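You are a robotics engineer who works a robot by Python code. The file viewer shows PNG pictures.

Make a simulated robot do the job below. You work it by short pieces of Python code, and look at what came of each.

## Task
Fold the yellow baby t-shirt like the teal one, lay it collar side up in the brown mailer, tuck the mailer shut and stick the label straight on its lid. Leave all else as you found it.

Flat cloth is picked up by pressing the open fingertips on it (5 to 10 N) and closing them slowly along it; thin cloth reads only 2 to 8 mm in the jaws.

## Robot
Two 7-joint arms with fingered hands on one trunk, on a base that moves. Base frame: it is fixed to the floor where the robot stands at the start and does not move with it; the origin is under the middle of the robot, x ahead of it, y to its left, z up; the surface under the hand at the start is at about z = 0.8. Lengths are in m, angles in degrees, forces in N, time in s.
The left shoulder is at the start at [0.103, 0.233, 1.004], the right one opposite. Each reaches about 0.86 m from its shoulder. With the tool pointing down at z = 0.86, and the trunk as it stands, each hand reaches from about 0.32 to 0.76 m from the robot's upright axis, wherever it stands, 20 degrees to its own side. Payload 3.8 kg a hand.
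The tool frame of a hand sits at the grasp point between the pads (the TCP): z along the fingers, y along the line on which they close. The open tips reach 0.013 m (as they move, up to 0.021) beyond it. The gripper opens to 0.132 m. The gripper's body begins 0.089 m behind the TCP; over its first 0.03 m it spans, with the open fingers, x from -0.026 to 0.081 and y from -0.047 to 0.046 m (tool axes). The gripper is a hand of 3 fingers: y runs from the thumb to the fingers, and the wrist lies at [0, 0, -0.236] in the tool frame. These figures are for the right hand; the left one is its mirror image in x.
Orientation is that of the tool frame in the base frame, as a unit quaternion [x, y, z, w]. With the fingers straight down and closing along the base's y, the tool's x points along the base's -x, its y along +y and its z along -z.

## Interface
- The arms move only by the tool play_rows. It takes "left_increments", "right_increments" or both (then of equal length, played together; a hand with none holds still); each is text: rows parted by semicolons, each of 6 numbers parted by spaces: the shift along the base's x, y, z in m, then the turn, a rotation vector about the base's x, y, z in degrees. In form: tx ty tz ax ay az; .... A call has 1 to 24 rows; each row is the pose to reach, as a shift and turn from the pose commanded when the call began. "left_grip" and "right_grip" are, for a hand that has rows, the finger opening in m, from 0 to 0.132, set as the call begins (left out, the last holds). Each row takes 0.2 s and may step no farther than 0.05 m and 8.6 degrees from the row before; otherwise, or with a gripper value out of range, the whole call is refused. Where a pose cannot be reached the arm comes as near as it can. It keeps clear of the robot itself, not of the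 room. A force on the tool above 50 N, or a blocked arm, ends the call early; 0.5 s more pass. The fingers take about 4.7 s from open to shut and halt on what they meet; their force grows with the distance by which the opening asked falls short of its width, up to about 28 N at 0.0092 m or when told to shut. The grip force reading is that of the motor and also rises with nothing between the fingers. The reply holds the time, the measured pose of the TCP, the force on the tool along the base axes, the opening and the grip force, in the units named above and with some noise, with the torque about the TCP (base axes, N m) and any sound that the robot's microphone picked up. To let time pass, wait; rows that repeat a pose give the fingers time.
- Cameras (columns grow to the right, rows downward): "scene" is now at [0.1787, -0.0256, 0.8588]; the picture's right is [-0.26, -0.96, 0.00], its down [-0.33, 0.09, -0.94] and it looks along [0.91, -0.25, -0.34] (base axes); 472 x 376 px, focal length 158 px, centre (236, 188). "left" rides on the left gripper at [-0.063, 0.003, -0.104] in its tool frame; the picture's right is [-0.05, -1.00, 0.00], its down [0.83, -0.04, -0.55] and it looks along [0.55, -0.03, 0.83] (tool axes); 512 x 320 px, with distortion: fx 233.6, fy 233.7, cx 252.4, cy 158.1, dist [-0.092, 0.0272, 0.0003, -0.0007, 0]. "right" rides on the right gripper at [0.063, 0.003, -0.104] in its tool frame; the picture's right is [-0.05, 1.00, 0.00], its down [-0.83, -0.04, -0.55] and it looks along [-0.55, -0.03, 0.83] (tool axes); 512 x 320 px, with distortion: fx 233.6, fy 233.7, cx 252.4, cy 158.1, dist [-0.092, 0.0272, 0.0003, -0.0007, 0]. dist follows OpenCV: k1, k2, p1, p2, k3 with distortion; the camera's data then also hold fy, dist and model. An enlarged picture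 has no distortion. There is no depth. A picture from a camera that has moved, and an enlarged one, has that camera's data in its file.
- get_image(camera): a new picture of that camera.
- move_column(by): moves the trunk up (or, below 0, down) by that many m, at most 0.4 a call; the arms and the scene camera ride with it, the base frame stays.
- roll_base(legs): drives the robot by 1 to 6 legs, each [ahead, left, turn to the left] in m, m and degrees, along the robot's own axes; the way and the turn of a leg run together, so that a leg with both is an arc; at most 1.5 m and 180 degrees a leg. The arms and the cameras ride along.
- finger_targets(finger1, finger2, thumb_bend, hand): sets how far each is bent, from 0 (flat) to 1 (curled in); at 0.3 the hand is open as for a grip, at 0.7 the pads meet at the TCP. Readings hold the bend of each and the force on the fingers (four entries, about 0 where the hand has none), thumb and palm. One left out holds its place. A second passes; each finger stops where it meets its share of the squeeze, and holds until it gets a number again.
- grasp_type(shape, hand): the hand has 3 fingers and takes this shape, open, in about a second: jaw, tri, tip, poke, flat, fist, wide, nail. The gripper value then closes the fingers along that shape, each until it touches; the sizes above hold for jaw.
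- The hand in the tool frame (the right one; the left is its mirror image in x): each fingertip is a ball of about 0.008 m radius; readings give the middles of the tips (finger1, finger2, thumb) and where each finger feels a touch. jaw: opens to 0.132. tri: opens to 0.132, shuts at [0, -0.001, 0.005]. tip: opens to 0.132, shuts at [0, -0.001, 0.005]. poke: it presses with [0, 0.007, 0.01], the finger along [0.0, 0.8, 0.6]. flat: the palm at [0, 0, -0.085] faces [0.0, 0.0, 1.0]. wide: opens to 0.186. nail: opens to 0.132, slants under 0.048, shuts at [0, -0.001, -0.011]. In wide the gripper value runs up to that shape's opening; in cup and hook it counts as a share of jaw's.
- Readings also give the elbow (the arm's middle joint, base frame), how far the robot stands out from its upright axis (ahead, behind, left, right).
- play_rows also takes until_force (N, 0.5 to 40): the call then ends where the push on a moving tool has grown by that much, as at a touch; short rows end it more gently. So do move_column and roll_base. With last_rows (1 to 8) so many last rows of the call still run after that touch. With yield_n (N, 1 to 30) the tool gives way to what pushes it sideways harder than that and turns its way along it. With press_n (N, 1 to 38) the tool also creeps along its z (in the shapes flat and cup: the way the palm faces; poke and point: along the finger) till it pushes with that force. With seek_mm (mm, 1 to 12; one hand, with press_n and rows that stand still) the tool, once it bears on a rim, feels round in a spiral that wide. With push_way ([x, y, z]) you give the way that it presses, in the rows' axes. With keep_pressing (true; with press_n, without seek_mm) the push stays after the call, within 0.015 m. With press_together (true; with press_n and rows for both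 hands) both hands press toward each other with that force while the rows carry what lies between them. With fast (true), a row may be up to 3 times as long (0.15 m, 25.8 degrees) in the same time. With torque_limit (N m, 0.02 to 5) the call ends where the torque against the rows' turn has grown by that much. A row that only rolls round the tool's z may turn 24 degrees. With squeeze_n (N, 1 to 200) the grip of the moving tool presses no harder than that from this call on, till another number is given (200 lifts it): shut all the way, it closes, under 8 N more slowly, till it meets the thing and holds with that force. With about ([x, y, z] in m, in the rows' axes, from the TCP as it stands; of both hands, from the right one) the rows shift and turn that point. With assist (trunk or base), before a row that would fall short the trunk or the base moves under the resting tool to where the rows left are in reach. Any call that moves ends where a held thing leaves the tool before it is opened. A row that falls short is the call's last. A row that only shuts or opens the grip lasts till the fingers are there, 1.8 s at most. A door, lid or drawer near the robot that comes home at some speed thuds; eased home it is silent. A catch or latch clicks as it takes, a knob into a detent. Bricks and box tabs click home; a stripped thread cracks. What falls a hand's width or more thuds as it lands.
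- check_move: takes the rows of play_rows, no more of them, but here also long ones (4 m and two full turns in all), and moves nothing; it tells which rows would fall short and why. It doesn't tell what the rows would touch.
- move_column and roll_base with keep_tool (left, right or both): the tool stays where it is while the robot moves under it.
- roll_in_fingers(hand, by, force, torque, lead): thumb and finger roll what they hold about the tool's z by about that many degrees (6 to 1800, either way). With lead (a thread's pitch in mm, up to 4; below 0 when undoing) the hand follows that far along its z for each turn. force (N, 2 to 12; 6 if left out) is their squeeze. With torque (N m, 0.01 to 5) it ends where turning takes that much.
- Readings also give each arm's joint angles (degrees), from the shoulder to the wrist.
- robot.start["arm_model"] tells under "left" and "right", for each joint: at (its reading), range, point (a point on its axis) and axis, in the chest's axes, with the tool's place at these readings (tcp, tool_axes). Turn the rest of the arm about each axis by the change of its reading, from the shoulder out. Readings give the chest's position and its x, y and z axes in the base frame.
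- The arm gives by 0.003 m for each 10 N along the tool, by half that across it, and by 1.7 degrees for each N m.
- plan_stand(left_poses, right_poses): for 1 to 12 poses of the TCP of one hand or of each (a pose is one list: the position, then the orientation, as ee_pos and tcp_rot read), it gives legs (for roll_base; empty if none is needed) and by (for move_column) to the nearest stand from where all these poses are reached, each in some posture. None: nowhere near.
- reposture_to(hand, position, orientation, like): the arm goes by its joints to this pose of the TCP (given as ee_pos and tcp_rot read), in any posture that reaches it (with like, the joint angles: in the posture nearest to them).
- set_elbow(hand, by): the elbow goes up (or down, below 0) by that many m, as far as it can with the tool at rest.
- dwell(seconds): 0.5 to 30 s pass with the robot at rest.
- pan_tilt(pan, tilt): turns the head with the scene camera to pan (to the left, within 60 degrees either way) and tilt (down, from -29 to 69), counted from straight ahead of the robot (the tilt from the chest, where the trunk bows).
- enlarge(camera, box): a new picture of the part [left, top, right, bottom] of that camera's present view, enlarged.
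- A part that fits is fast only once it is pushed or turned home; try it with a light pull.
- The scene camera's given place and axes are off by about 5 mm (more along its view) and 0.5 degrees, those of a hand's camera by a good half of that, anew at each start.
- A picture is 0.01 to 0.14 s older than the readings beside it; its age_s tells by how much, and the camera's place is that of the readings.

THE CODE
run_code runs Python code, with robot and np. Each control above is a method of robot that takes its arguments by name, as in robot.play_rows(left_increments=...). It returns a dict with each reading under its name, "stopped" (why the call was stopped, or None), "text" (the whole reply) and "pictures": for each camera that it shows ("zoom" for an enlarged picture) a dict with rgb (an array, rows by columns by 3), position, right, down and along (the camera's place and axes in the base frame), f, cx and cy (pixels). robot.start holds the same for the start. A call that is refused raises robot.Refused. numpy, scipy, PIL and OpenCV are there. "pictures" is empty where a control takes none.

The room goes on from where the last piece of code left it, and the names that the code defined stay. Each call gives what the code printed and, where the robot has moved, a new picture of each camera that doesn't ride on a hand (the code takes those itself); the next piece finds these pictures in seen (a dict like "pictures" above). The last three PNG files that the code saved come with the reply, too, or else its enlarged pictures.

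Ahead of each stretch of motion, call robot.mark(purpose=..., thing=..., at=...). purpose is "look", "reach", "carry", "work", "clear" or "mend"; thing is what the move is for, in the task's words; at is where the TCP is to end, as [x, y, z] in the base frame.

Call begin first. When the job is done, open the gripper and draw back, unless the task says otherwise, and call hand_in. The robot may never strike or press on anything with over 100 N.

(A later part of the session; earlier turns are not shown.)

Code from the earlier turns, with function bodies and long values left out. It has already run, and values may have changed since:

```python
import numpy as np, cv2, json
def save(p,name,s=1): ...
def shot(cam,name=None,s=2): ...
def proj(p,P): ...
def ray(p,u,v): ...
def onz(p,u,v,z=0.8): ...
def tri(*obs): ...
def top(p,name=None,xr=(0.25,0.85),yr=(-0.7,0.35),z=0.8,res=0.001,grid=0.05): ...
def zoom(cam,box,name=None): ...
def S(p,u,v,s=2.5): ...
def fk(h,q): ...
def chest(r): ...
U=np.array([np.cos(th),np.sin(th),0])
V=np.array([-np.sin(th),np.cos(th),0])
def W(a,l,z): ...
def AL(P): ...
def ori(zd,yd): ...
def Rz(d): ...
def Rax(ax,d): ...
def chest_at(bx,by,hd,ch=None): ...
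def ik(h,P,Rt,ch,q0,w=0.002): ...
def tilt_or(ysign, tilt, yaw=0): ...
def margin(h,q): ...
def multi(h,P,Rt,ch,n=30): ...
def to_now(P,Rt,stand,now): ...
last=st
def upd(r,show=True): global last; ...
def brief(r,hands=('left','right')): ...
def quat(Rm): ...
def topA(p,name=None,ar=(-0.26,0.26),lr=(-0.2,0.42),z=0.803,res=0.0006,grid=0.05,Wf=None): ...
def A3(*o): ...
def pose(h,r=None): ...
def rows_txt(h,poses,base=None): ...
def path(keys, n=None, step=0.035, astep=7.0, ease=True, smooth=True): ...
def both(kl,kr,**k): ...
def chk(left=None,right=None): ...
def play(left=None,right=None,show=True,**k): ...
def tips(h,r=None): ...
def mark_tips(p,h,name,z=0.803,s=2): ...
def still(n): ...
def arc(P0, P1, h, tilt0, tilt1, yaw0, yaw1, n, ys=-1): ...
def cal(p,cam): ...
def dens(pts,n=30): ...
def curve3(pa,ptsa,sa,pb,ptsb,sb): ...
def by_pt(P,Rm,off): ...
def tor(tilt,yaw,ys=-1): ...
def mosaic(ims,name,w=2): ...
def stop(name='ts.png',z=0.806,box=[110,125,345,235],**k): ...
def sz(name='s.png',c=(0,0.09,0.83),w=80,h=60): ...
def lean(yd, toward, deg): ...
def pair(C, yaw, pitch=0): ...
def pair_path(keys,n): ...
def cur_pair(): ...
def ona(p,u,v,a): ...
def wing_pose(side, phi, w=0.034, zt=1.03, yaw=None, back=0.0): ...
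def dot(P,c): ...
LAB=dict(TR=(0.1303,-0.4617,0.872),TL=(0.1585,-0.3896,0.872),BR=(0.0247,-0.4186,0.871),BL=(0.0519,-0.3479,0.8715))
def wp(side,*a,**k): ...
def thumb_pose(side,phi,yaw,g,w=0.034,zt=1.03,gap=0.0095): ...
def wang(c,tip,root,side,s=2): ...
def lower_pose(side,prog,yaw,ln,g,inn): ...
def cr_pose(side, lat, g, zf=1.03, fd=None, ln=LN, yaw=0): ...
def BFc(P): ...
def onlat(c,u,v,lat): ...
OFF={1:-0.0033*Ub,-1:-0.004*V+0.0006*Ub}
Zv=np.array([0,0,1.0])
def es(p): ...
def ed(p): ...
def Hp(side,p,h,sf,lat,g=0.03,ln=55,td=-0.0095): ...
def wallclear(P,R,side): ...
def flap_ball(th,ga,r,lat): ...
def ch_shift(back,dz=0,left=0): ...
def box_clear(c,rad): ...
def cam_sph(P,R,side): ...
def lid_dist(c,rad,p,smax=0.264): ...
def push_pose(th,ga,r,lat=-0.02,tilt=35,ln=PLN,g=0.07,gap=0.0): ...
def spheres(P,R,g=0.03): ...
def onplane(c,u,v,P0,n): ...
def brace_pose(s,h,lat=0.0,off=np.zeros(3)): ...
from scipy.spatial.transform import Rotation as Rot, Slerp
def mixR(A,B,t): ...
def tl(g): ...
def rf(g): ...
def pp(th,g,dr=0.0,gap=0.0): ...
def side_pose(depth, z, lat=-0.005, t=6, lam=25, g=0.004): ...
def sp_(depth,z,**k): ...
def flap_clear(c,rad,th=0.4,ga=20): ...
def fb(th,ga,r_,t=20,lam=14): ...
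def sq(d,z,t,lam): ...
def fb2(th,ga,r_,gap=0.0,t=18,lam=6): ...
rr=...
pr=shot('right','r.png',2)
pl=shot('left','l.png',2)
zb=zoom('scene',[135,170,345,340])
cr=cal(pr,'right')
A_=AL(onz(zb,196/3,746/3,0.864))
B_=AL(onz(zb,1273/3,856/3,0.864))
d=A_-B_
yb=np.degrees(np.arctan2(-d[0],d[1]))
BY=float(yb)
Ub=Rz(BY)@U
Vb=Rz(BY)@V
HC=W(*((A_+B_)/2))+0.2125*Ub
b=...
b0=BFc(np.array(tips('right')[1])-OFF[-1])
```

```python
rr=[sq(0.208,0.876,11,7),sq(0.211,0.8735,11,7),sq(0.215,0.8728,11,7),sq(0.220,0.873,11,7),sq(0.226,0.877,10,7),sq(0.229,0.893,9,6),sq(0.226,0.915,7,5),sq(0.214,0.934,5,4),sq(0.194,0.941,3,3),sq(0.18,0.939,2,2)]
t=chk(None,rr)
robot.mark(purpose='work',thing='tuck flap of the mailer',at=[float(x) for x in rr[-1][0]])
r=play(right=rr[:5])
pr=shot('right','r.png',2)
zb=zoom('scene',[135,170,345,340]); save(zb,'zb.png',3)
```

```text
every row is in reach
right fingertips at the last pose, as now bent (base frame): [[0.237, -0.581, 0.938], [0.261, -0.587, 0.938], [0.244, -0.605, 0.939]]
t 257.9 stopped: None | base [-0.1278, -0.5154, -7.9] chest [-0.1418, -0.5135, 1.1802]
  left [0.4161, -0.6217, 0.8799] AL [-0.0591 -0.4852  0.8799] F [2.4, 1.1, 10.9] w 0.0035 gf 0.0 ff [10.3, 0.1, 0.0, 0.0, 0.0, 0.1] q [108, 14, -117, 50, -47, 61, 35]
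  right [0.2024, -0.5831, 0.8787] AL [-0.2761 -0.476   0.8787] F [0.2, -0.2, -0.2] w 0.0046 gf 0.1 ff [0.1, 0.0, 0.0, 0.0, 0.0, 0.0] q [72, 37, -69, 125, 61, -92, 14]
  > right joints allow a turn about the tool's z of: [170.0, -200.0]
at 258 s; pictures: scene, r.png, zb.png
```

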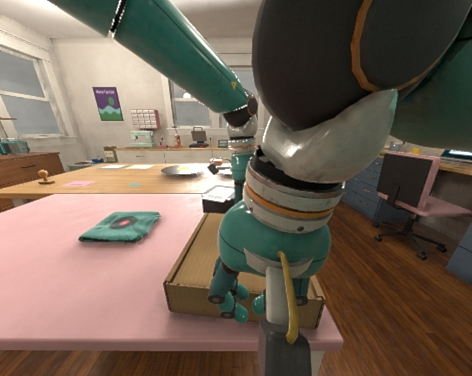

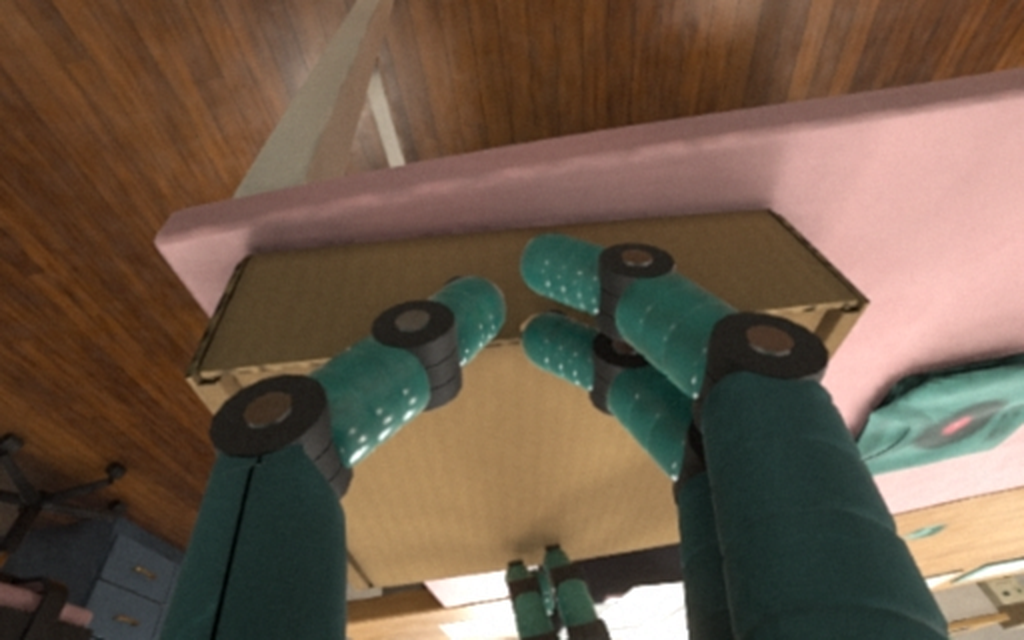

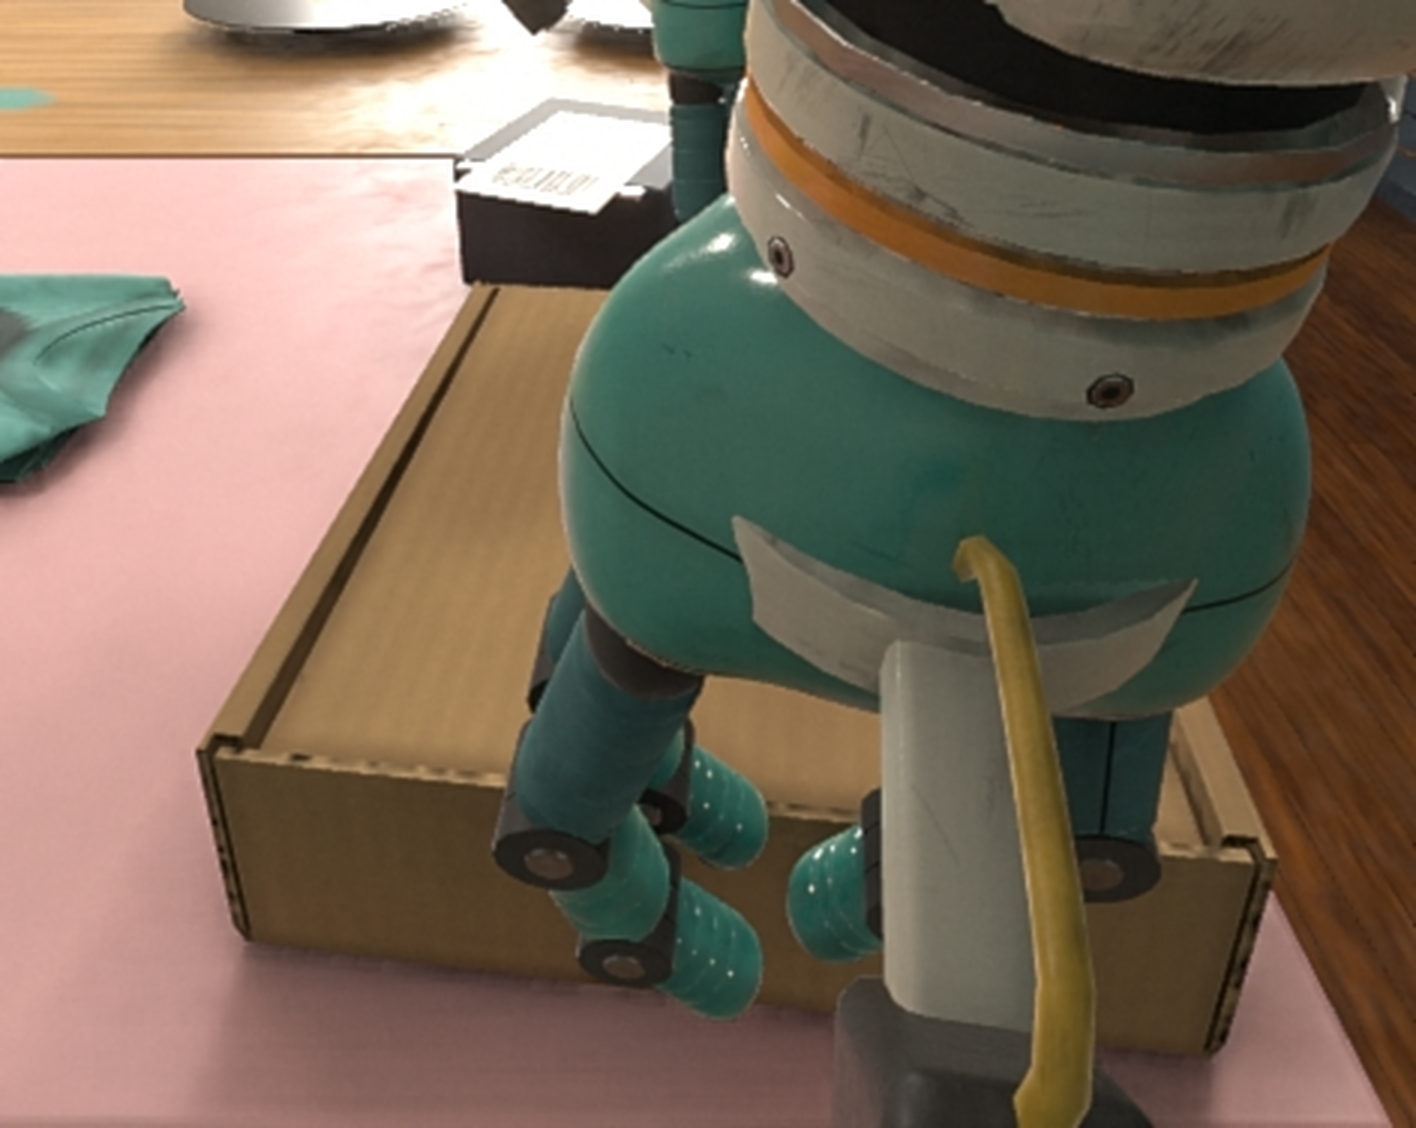

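```python
print(np.round(AL(pose('left')[0]),4),np.round(AL(pose('right')[0]),4))
LY=-21.6; Lu=Rz(LY)@U; Lv=Rz(LY)@V
LB=W(0.0383,-0.3833,0.8712)
def LF(P): d=np.array(P)-LB; return np.array([d@Lu,d@Lv,P[2]])
for k,v in LAB.items(): print(k,np.round(LF(W(*v)),4))
def pickR(beta,p,up=1):
    dr=Rz(-beta)@Lu; z=dr*np.cos(np.radians(p))-Zv*np.sin(np.radians(p)); y=up*(dr*np.sin(np.radians(p))+Zv*np.cos(np.radians(p)))
    return ori(z,y)
ch0=chest(last)
PP=LB+0.014*Lu+0.012*Lv
rng=np.random.default_rng(0); RG=np.array(robot.start['arm_model']['left']['range'])
print(RG.tolist())
for fwd in (0,0.06):
  for up in (1,-1):
    for beta in (35,50):
        R=pickR(beta,15,up); sols=[]
        for k in range(14):
            q0=np.array([90,40,-80,50,rng.uniform(-150,150),rng.choice([-60,60]),rng.uniform(-160,160)],float)+np.r_[rng.normal(0,15,4),0,0,0]
            o=ik('left',PP,R,ch_shift(-fwd),np.clip(q0,RG[:,0]+1,RG[:,1]-1))
            if o[1]<0.002 and o[2]<1: sols.append(np.round(o[0]).astype(int).tolist())
        print(fwd,up,beta,len(sols),[s for s in sols if s[5]>0][:2],[s for s in sols if s[5]<0][:2])
```

```text
[-0.0591 -0.4852  0.8799] [-0.2761 -0.476   0.8787]
TR [ 0.1144 -0.039   0.872 ]
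TL [0.1141 0.0384 0.872 ]
BR [ 0.0003 -0.0378  0.871 ]
BL [-0.0004  0.0379  0.8715]
[[-66.0, 170.0], [-23.0, 147.0], [-147.0, 147.0], [2.0, 144.0], [-164.0, 164.0], [-115.0, 115.0], [-172.0, 172.0]]
0 1 35 13 [[91, 33, -138, 55, 85, 48, 33], [82, 39, -115, 55, 61, 38, 37]] [[91, 32, -140, 55, -94, -49, -148], [48, 24, -20, 55, 105, -43, -77]]
0 1 50 11 [[69, 19, -23, 11, -58, 69, 74], [73, 23, -88, 12, 8, 66, 68]] [[77, 20, -143, 11, -116, -69, -117], [76, 21, -129, 11, -130, -68, -116]]
0 -1 35 12 [[67, 41, -79, 56, 12, 28, -119], [90, 33, -138, 55, 84, 48, -147]] [[69, 41, -85, 56, -160, -29, 57], [91, 32, -141, 55, -93, -50, 32]]
0 -1 50 14 [[75, 22, -113, 11, 33, 67, -114], [71, 22, -68, 11, -12, 66, -110]] [[71, 22, -63, 11, 162, -66, 71], [76, 22, -119, 11, -140, -67, 65]]
0.06 1 35 14 [[48, 44, -51, 76, -42, 21, 96], [87, 46, -123, 76, 82, 39, 15]] [[85, 47, -118, 76, -102, -36, -164], [77, 50, -105, 77, -115, -28, -160]]
0.06 1 50 14 [[83, 42, -118, 57, 47, 50, 44], [47, 28, -21, 57, -68, 58, 96]] [[92, 33, -145, 57, -105, -62, -144], [46, 25, -17, 56, 107, -61, -83]]
0.06 -1 35 13 [[64, 50, -82, 77, 31, 19, -138], [39, 33, -28, 76, -76, 34, -66]] [[67, 51, -87, 77, -140, -20, 35], [88, 45, -124, 76, -98, -39, 15]]
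0.06 -1 50 12 [[90, 36, -137, 57, 67, 58, -143], [71, 45, -90, 57, 15, 43, -121]] [[75, 44, -99, 57, -155, -45, 53], [90, 36, -137, 57, -114, -58, 37]]
at 258 s; pictures: none, as the robot has not moved
```

```python
BETA=33; PIT=15
RP=pickR(BETA,PIT); PP=LB+0.013*Lu+0.006*Lv-0.0045*RP[:,2]
def hand_sph(P,R,g,side):
    o=spheres(P,R,g); f=g/0.132
    o+=[(P+R@np.array([0,-g/2-0.009,0.004]),0.008),(P+R@np.array([0,-g/2-0.026+0.022*f,-0.009]),0.011),(P+R@np.array([0,-0.040-0.032*f,-0.04]),0.013),(P+R@np.array([0,-0.036-0.016*f,-0.07]),0.012)]
    for zz in (-0.11,-0.14,-0.17):
        for yy in (-0.022,0.022): o.append((P+R@np.array([0,yy,zz]),0.028))
    o.append((P-0.22*R[:,2],0.045)); o.append((P+R@np.array([side*0.04,0,-0.15]),0.02))
    return o+cam_sph(P,R,side)
def disp_clear(c,rad):
    b=LF(c); dx=max(0.026-b[0],b[0]-0.146,0); dy=max(abs(b[1])-0.06,0); dz=max(b[2]-0.872,0)
    return np.sqrt(dx*dx+dy*dy+dz*dz)-rad
def label_clear(c,rad):
    b=LF(c); return np.sqrt(max(-b[0],b[0]-0.114,0)**2+max(abs(b[1])-0.038,0)**2+(b[2]-0.8712)**2)-rad
P0,R0=pose('left'); Q0,S0=pose('right')
print('turn',np.degrees(Rot.from_matrix(RP@R0.T).magnitude()))
PRE=PP-0.04*RP[:,2]
keys=[(P0,R0),(P0+0.035*Zv,mixR(R0,RP,0.08)),(W(-0.05,-0.42,0.965),mixR(R0,RP,0.4)),(W(-0.02,-0.36,0.935),mixR(R0,RP,0.8)),(PRE-0.012*RP[:,2]+0.012*Zv,mixR(R0,RP,0.97)),(PRE,RP)]
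rl=path(keys,n=22,step=0.018,astep=7)
RW=Rax(Vb,8)@Rax(Ub,10)@Rz(BY+25)@ori(-Zv,V); PW=HC-0.075*Ub-0.085*Vb+0.085*Zv
rr=path([(Q0,S0),(Q0+0.04*Zv-0.004*Ub,S0),(HC-0.19*Ub-0.06*Vb+0.10*Zv,mixR(S0,RW,0.5)),(PW,RW)],n=14); rr+= [rr[-1]]*8
prev=R0
for (P,R),(Q,S_) in zip(rl,rr):
    sp=hand_sph(P,R,0.03,1); sq_=hand_sph(Q,S_,0.02,-1)
    print(np.round(AL(P),3),round(float(np.degrees(Rot.from_matrix(R@prev.T).magnitude())),1),'box',round(min(box_clear(*s) for s in sp),3),'disp',round(min(disp_clear(*s) for s in sp),3),'lab',round(min(label_clear(*s) for s in sp),3),'z',round(min(c[2]-r_ for c,r_ in sp),3),'hands',round(min(np.linalg.norm(a[0]-b[0])-a[1]-b[1] for a in sp for b in sq_),3),'Rbox',round(min(box_clear(*s) for s in sq_),3)); prev=R
sp=hand_sph(PP,RP,0.03,1); print('at pick',min(box_clear(*s) for s in sp),min(disp_clear(*s) for s in sp),min(c[2]-r_ for c,r_ in sp))
t=chk(rl+[(PP,RP)],rr+[rr[-1]])
q=np.array(last['left_joint angles'],float)
for P,R in rl[1::3]: q=ik('left',P,R,ch0,q)[0]; print(np.round(q))
```

```text
turn 140.84972900659233
[-0.059 -0.485  0.894] 4.1 box 0.012 disp 0.069 lab 0.078 z 0.88 hands 0.131 Rbox 0.022
[-0.059 -0.485  0.908] 4.5 box 0.026 disp 0.074 lab 0.082 z 0.894 hands 0.132 Rbox 0.035
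[-0.059 -0.485  0.919] 5.3 box 0.037 disp 0.078 lab 0.084 z 0.905 hands 0.132 Rbox 0.048
[-0.059 -0.48   0.929] 6.3 box 0.047 disp 0.081 lab 0.085 z 0.915 hands 0.127 Rbox 0.057
[-0.058 -0.472  0.94 ] 6.6 box 0.056 disp 0.084 lab 0.084 z 0.924 hands 0.117 Rbox 0.068
[-0.056 -0.46   0.949] 6.9 box 0.064 disp 0.088 lab 0.084 z 0.932 hands 0.107 Rbox 0.078
[-0.055 -0.446  0.957] 7.1 box 0.071 disp 0.094 lab 0.085 z 0.939 hands 0.1 Rbox 0.083
[-0.053 -0.432  0.963] 7.3 box 0.075 disp 0.1 lab 0.087 z 0.943 hands 0.097 Rbox 0.083
[-0.05  -0.421  0.965] 7.5 box 0.076 disp 0.103 lab 0.088 z 0.944 hands 0.096 Rbox 0.082
[-0.048 -0.412  0.964] 7.6 box 0.074 disp 0.103 lab 0.087 z 0.942 hands 0.097 Rbox 0.081
[-0.045 -0.403  0.962] 7.6 box 0.069 disp 0.103 lab 0.086 z 0.937 hands 0.099 Rbox 0.079
[-0.042 -0.394  0.959] 7.6 box 0.063 disp 0.102 lab 0.083 z 0.931 hands 0.104 Rbox 0.076
[-0.038 -0.386  0.955] 7.6 box 0.057 disp 0.1 lab 0.08 z 0.924 hands 0.108 Rbox 0.072
[-0.034 -0.378  0.95 ] 7.5 box 0.051 disp 0.098 lab 0.077 z 0.917 hands 0.113 Rbox 0.067
[-0.03  -0.371  0.945] 7.3 box 0.046 disp 0.095 lab 0.074 z 0.909 hands 0.123 Rbox 0.067
[-0.024 -0.364  0.939] 7.1 box 0.042 disp 0.091 lab 0.069 z 0.901 hands 0.133 Rbox 0.067
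[-0.017 -0.358  0.933] 6.9 box 0.038 disp 0.086 lab 0.063 z 0.893 hands 0.144 Rbox 0.067
[-0.006 -0.35   0.924] 6.6 box 0.036 disp 0.076 lab 0.053 z 0.882 hands 0.159 Rbox 0.067
[ 0.007 -0.343  0.914] 6.3 box 0.039 disp 0.065 lab 0.04 z 0.869 hands 0.176 Rbox 0.067
[ 0.017 -0.339  0.903] 5.9 box 0.044 disp 0.055 lab 0.03 z 0.857 hands 0.189 Rbox 0.067
[ 0.023 -0.339  0.893] 4.3 box 0.046 disp 0.05 lab 0.024 z 0.845 hands 0.196 Rbox 0.067
[ 0.028 -0.347  0.883] 2.8 box 0.041 disp 0.038 lab 0.02 z 0.834 hands 0.195 Rbox 0.067
at pick 0.030562451614256178 0.010614580753892933 0.8240554993552153
every row is in reach
left fingertips at the last pose, as now bent (base frame): [[0.532, -0.546, 0.878], [0.551, -0.532, 0.873], [0.538, -0.532, 0.853]]
right fingertips at the last pose, as now bent (base frame): [[0.332, -0.678, 0.949], [0.355, -0.673, 0.948], [0.347, -0.696, 0.945]]
[ 110.   18. -115.   51.  -43.   62.   38.]
[ 109.   27. -111.   56.  -36.   61.   45.]
[ 105.   39. -108.   63.  -27.   57.   51.]
[  99.   48. -104.   69.  -18.   49.   56.]
[ 89.  55. -99.  74.  -8.  40.  59.]
[ 79.  58. -91.  77.   3.  31.  60.]
[ 68.  54. -82.  72.  12.  25.  59.]
at 258 s; pictures: scene
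```

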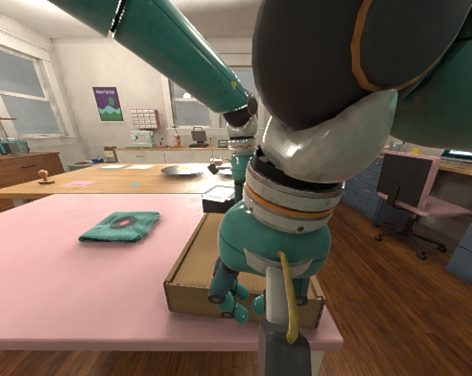

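```python
robot.mark(purpose='reach',thing='label',at=[float(x) for x in PRE])
r=play(left=rl,right=rr,left_grip=0.03)
print(np.round(AL(PRE),4))
pl=shot('left','l.png',2); pr=shot('right','r.png',2)
zb=zoom('scene',[135,170,345,340]); save(zb,'zb.png',3)
```

```text
t 263.5 stopped: None | base [-0.1278, -0.5155, -7.9] chest [-0.1414, -0.5136, 1.1802]
  left [0.5188, -0.497, 0.8745] AL [ 0.0257 -0.3477  0.8745] F [1.5, 2.8, 0.7] w 0.0299 gf 0.1 ff [0.1, 0.0, 0.0, 0.0, 0.0, 0.1] q [62, 49, -74, 69, 13, 22, 58]
  right [0.3456, -0.6865, 0.9511] AL [-0.1201 -0.559   0.9511] F [0.1, 1.2, -0.7] w 0.0046 gf 0.1 ff [0.0, 0.0, 0.1, 0.1, 0.0, 0.0] q [78, 44, -55, 84, 91, -94, -53]
  > left joints allow a turn about the tool's z of: [280.0, -150.0]
  > right joints allow a turn about the tool's z of: [220.0, -110.0]
[ 0.0277 -0.3475  0.8827]
at 264 s; pictures: scene, l.png, r.png, zb.png
```

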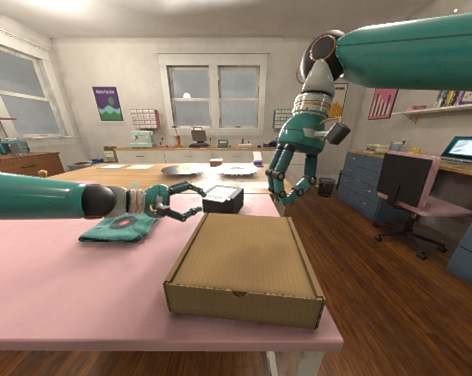

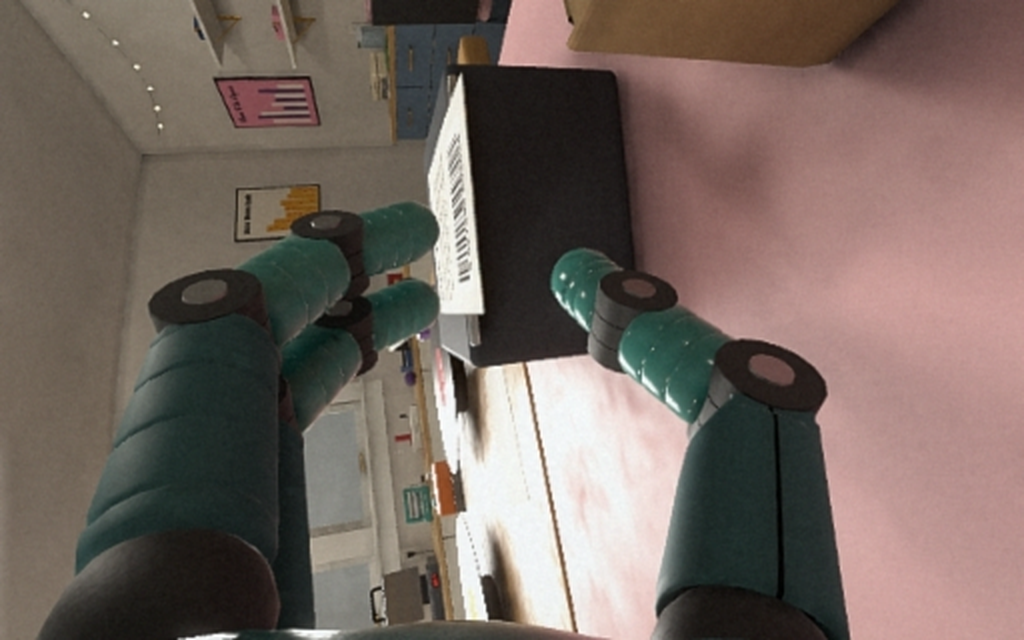

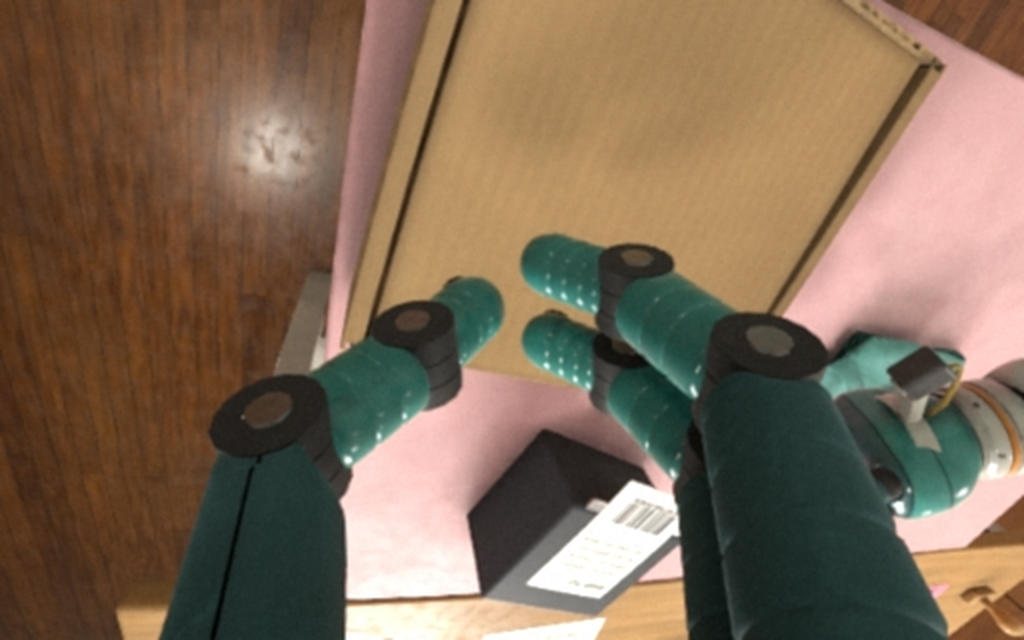

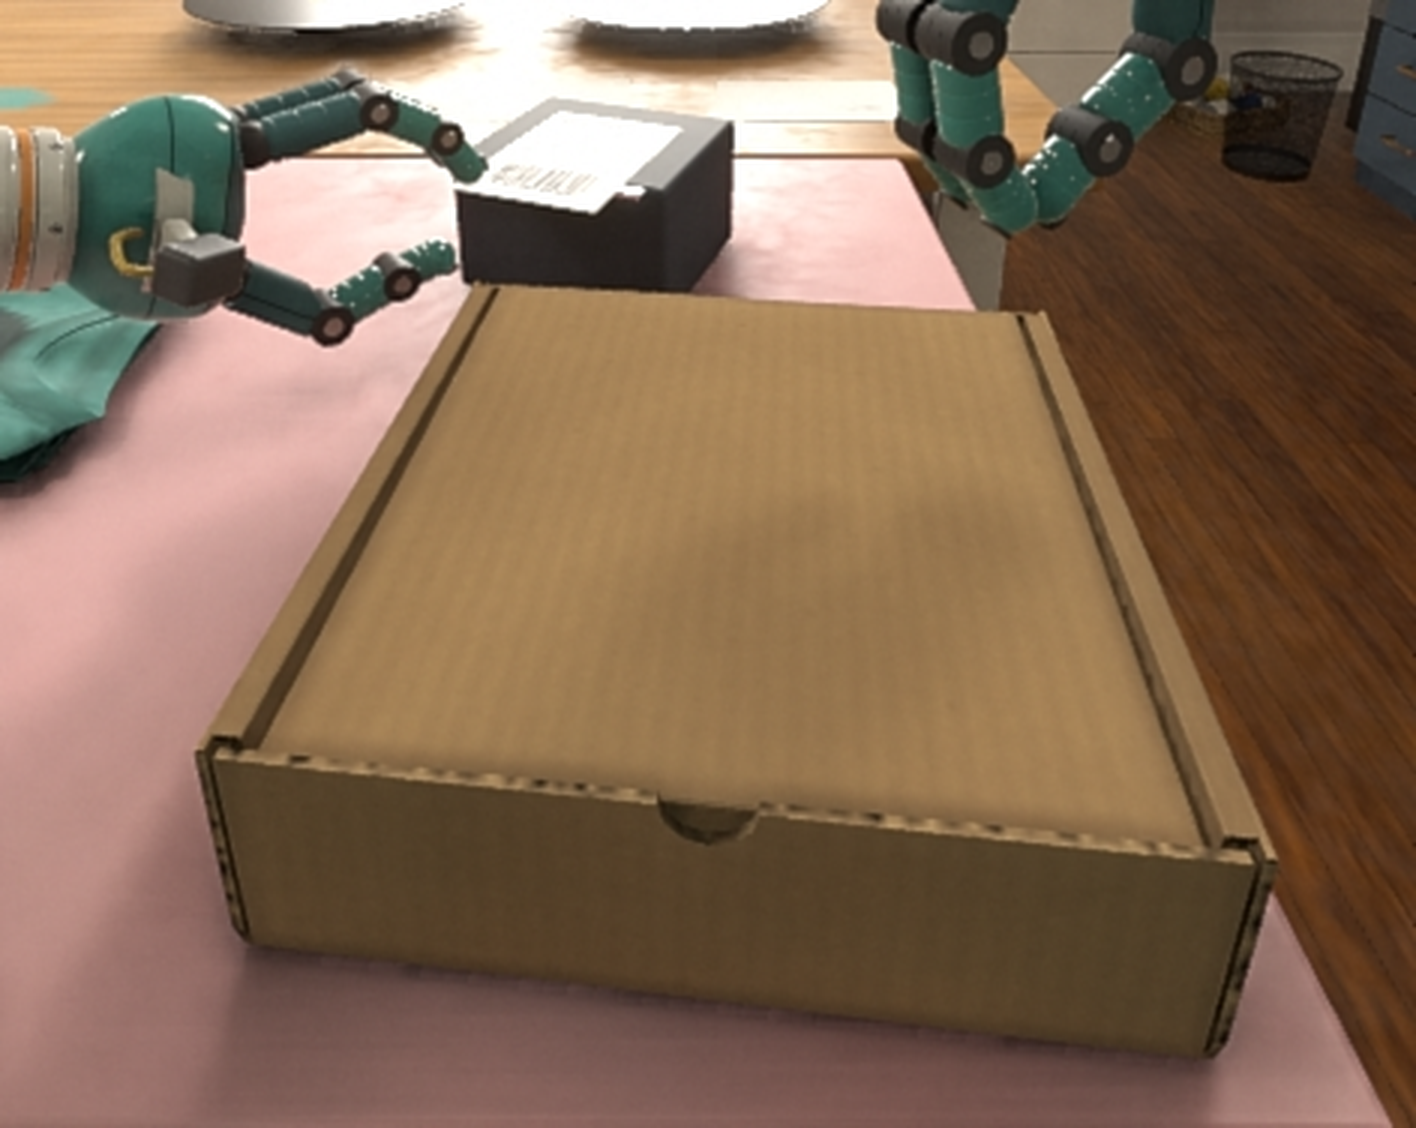

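```python
zl=zoom('left',[185,20,305,190]); save(zl,'zl.png',2)
zs=zoom('scene',[178,176,250,226]); save(zs,'zs.png',2)
cl=cal(pl,'left'); cr=cal(pr,'right')
print('cam',np.round(LF(cl['position']),4))
for k,v in LAB.items(): print(k,np.round(proj(cl,W(*v))[0]*2),np.round(proj(zs,W(*v))[0]*2))
print('tips',[np.round(LF(np.array(t)),4) for t in tips('left')],[np.round(proj(zs,np.array(t))[0]*2) for t in tips('left')])
for (u,v),lv in (((485,313),0.038),((462,73),-0.038)):
    print(np.round(LF(onplane(cl,u/2,v/2,LB,Lu)),4),np.round(LF(onplane(cl,u/2,v/2,LB+lv*Lv,Lv)),4))
print('last row cmd',np.degrees(Rot.from_matrix(pose('left')[1]@RP.T).as_rotvec()))
```

```text
cam [-0.144   0.0341  0.9018]
TR [433. 173.] [789. 236.]
TL [446. 313.] [540. 201.]
BR [469.  76.] [608. 404.]
BL [490. 313.] [324. 353.]
tips [array([-0.0219,  0.0126,  0.8959]), array([-0.0092,  0.0327,  0.8957]), array([-0.0268,  0.03  ,  0.85  ])] [array([359., 307.]), array([314., 276.]), array([297., 486.])]
[-0.      0.0378  0.8729] [0.0092 0.038  0.8711]
[-0.     -0.0385  0.8731] [-0.001  -0.038   0.8733]
last row cmd [-0.2703 -0.014   0.2101]
at 264 s; pictures: zl.png, zs.png
```

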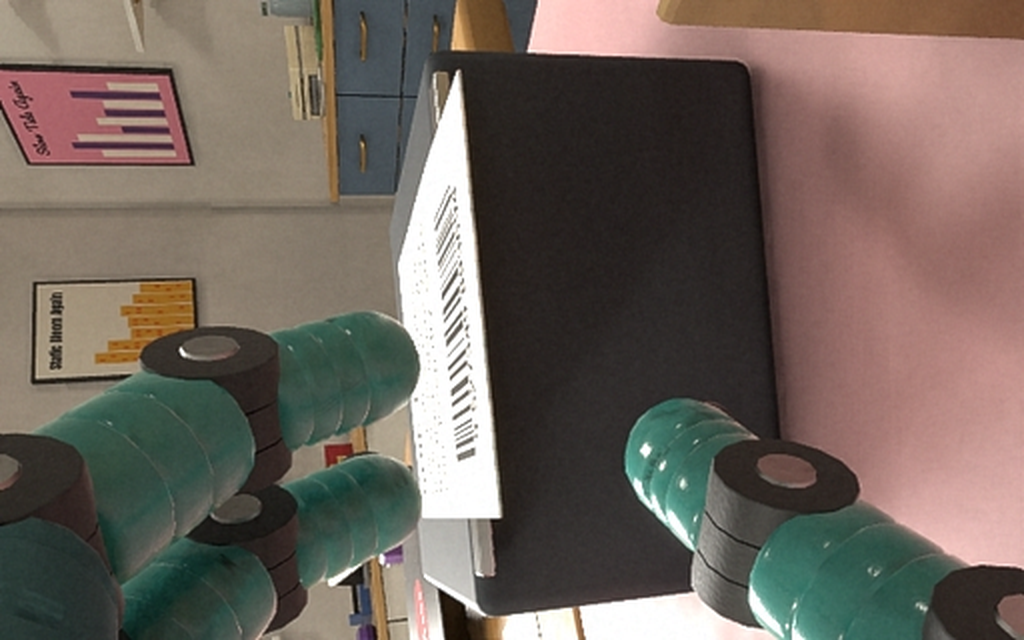

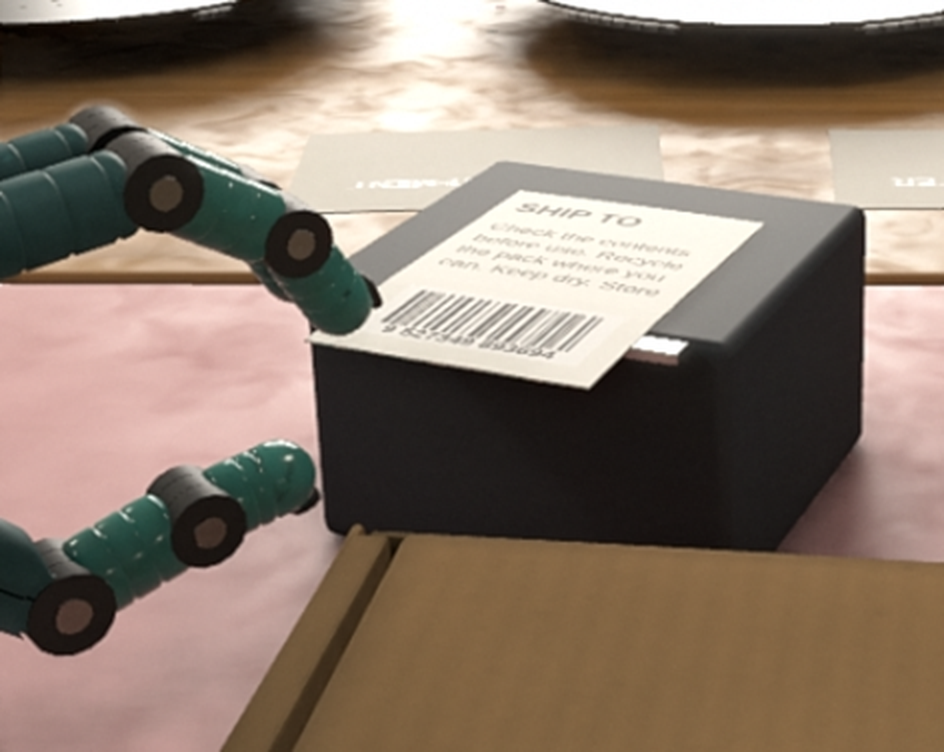

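```python
PP=LB+0.013*Lu+0.006*Lv-0.0045*RP[:,2]+0.0018*Zv
P0,R0=pose('left')
rl=[(P0+(PP-P0)*t,RP) for t in (0.15,0.42,0.7,0.9,1.0)]
robot.mark(purpose='reach',thing='label',at=[float(x) for x in PP])
r=play(left=rl,left_grip=0.016)
pl0=shot('left')
r=robot.play_rows(left_increments=still(4),left_grip=0.0,squeeze_n=12); upd(r)
print(r['left_fingertips'])
pl=shot('left','l.png',2); zs=zoom('scene',[178,176,250,226]); save(zs,'zs.png',2); pr=zoom('right',[220,200,400,320]); save(pr,'r.png',2)
```

```text
t 265.0 stopped: None | base [-0.1278, -0.5155, -7.9] chest [-0.141, -0.514, 1.1801]
  left [0.5389, -0.5318, 0.874] AL [ 0.0504 -0.3795  0.874 ] F [1.2, 2.6, 0.7] w 0.0168 gf 0.0 ff [0.0, 0.0, 0.0, 0.1, 0.1, 0.0] q [66, 43, -77, 62, 12, 22, 60]
  right [0.346, -0.6865, 0.9503] AL [-0.1198 -0.5589  0.9503] F [0.4, 1.1, -0.6] w 0.0046 gf 0.1 ff [0.0, 0.0, 0.0, 0.1, 0.0, 0.0] q [78, 44, -55, 84, 91, -94, -53]
  > left joints allow a turn about the tool's z of: [280.0, -140.0]
t 266.9 stopped: None | base [-0.1278, -0.5155, -7.9] chest [-0.1418, -0.5136, 1.1803]
  left [0.5391, -0.5311, 0.8748] AL [ 0.0505 -0.3788  0.8748] F [1.9, 2.4, 3.3] w 0.0 gf 11.7 ff [5.0, 7.2, 0.1, 0.0, 8.5, 0.0] q [66, 43, -77, 61, 12, 22, 60]
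  right [0.3455, -0.6862, 0.9503] AL [-0.1203 -0.5587  0.9503] F [-0.1, 1.3, -0.6] w 0.0046 gf 0.2 ff [0.1, 0.0, 0.1, 0.0, 0.1, 0.0] q [78, 44, -55, 84, 91, -94, -53]
  > left joints allow a turn about the tool's z of: [280.0, -140.0]
[[-0.0123, 0.0066, 0.0047], [0.0124, 0.0069, 0.0052], [-0.0002, -0.0064, 0.0039]]
at 267 s; pictures: scene, l.png, zs.png, r.png
```

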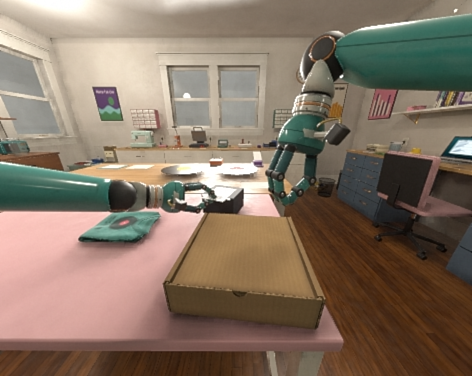

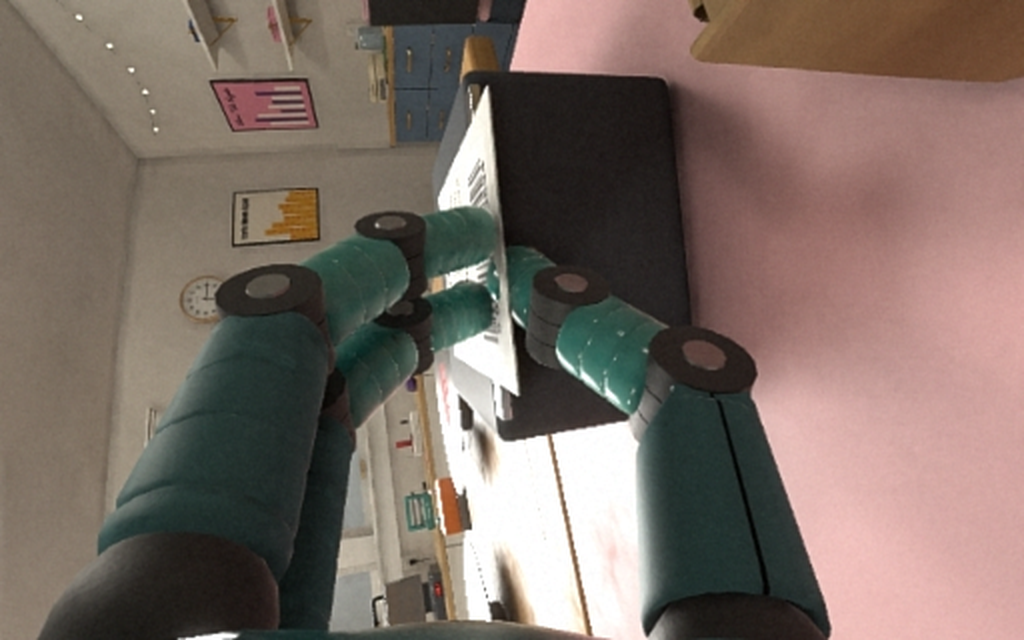

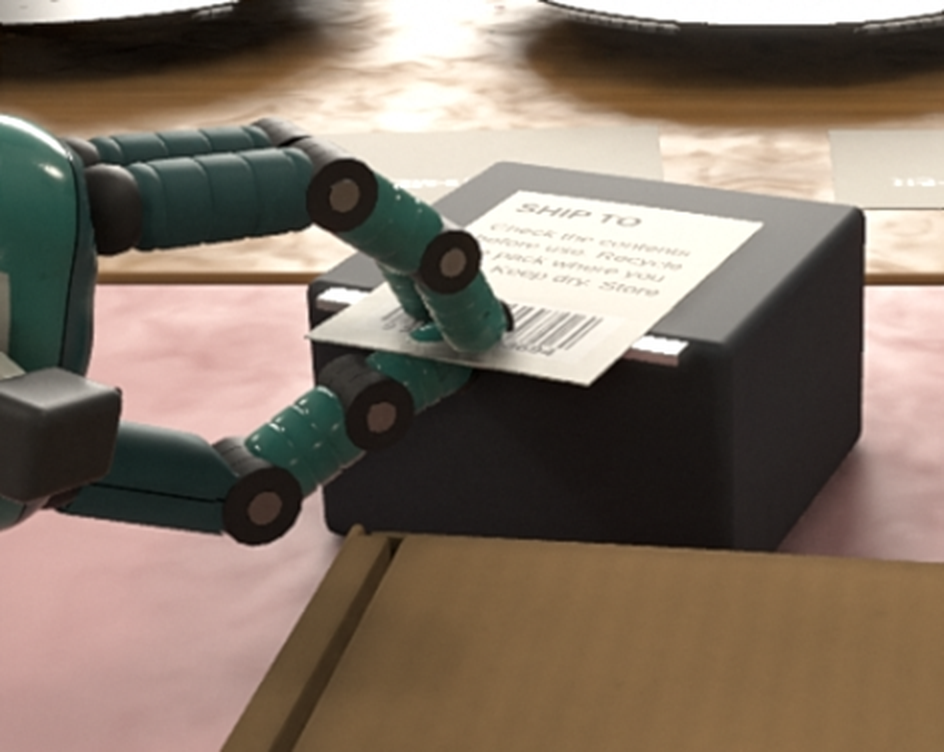

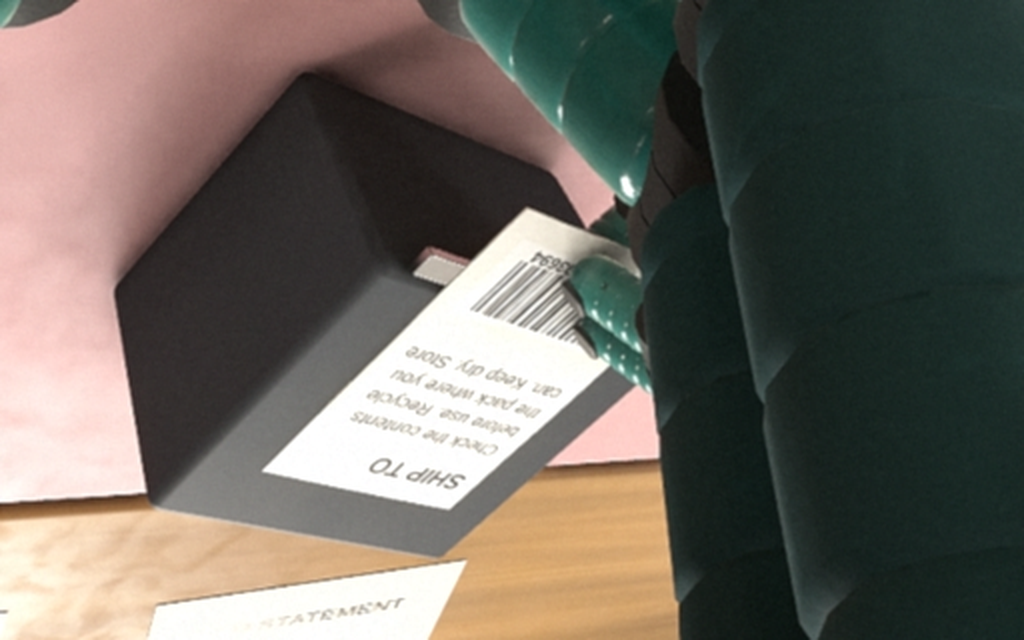

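```python
P0,R0=pose('left'); PIV=LB+0.114*Lu
def peel(a,extra=0.0):
    Rr=Rax(Lv,a); return PIV+Rr@(P0-PIV)+extra*Zv,Rr@R0
rl=[peel(a) for a in (1.5,4,7,10.5,14,17)]
robot.mark(purpose='work',thing='label',at=[float(x) for x in rl[-1][0]])
r=play(left=rl)
print(r['left_fingertips'])
pl=shot('left','l.png',2); zs=zoom('scene',[178,166,250,226]); save(zs,'zs.png',2); pr=zoom('right',[220,200,400,320]); save(pr,'r.png',2)
```

```text
t 268.6 stopped: None | base [-0.1278, -0.5155, -7.9] chest [-0.1415, -0.5135, 1.1803]
  left [0.5445, -0.5339, 0.9049] AL [ 0.0562 -0.3808  0.9049] F [1.3, 2.2, 1.1] w 0.0 gf 8.0 ff [3.0, 3.7, 0.1, 0.0, 7.2, 0.0] q [87, 45, -104, 64, 13, 22, 89]
  right [0.3456, -0.6861, 0.9504] AL [-0.1202 -0.5586  0.9504] F [0.4, 1.4, -0.5] w 0.0046 gf 0.0 ff [0.0, 0.0, 0.0, 0.1, 0.0, 0.1] q [78, 44, -55, 84, 91, -94, -53]
  > left joints allow a turn about the tool's z of: [310.0, -110.0]
[[-0.0115, 0.0066, 0.0041], [0.0123, 0.0053, 0.0049], [0.0, -0.005, 0.0029]]
at 269 s; pictures: scene, l.png, zs.png, r.png
```

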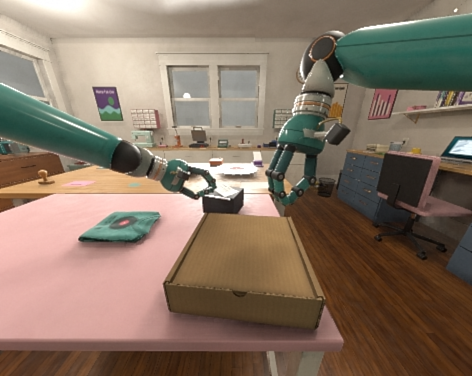

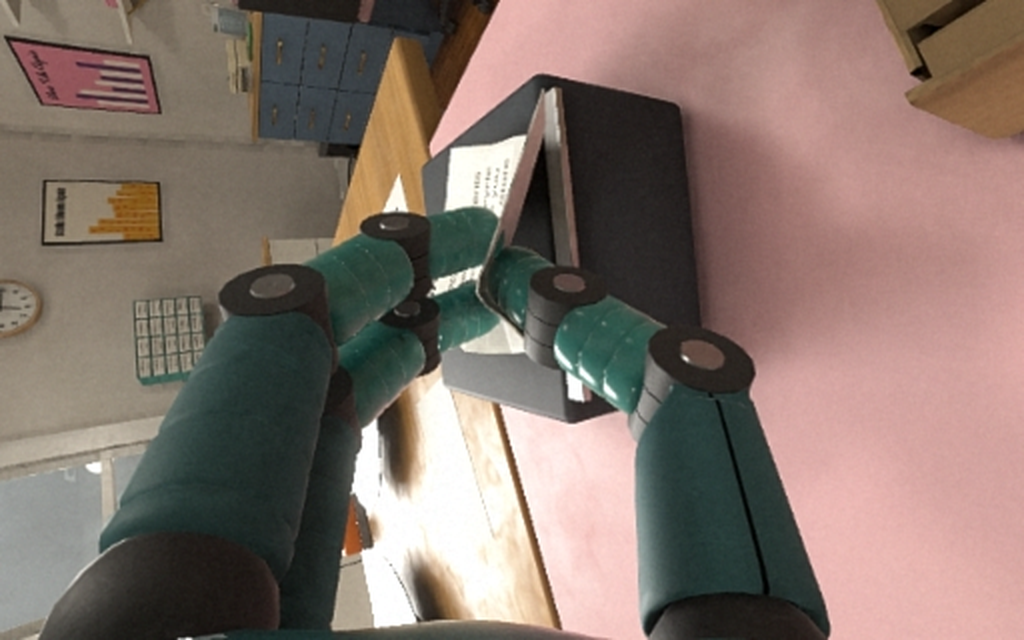

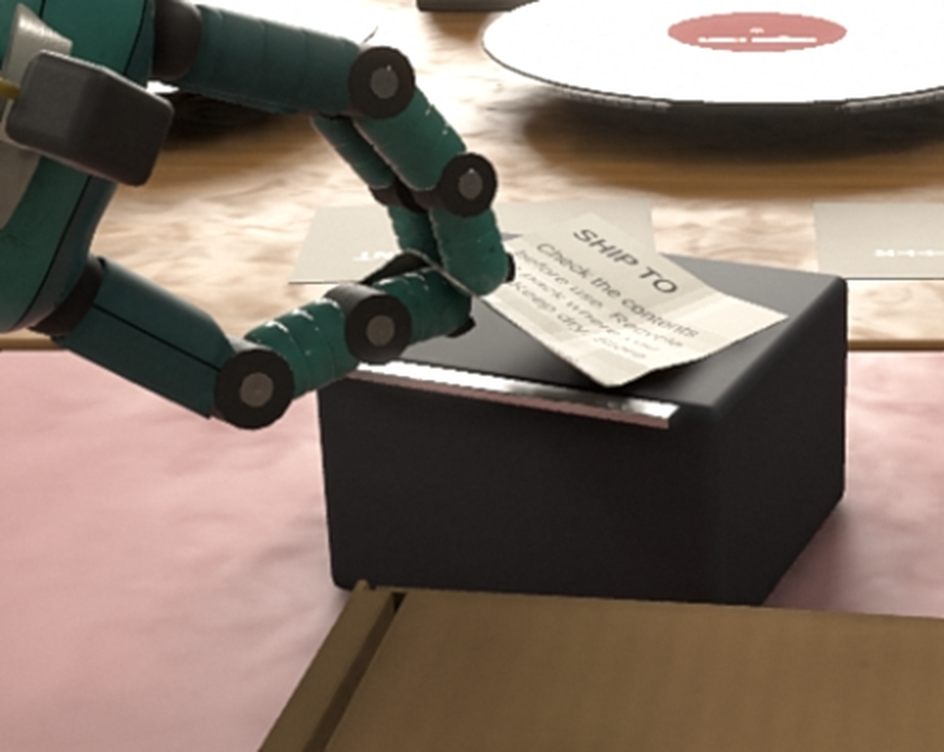

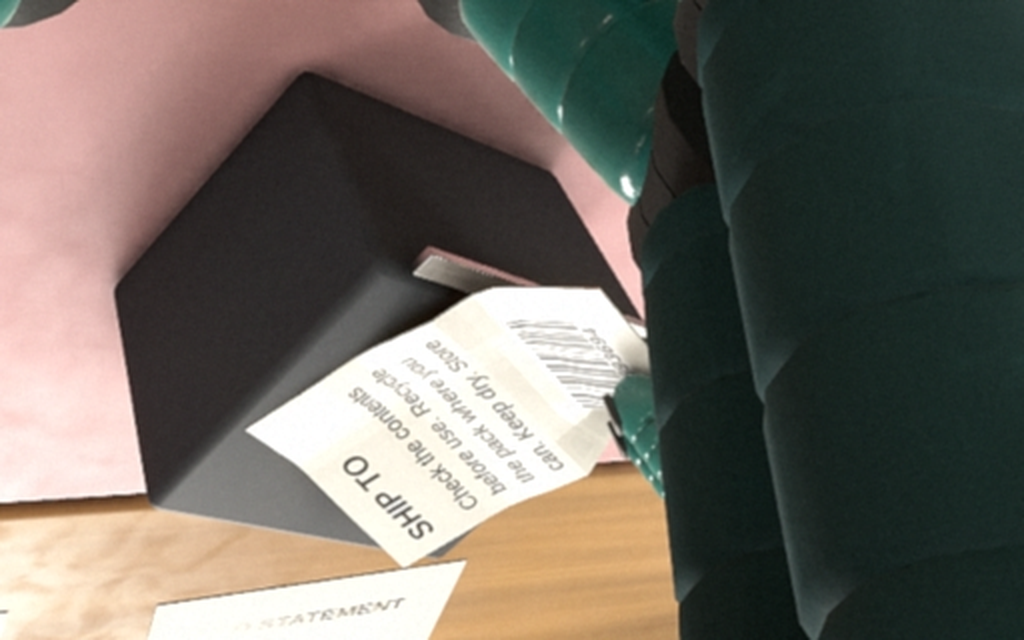

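```python
zl=zoom('left',[190,30,310,220]); save(zl,'zl.png',2)
zs=zoom('scene',[203,178,247,210]); save(zs,'zs.png',2); zr=zoom('right',[255,240,345,310]); save(zr,'r.png',2)
```

```text
at 269 s; pictures: zl.png, zs.png, r.png
```

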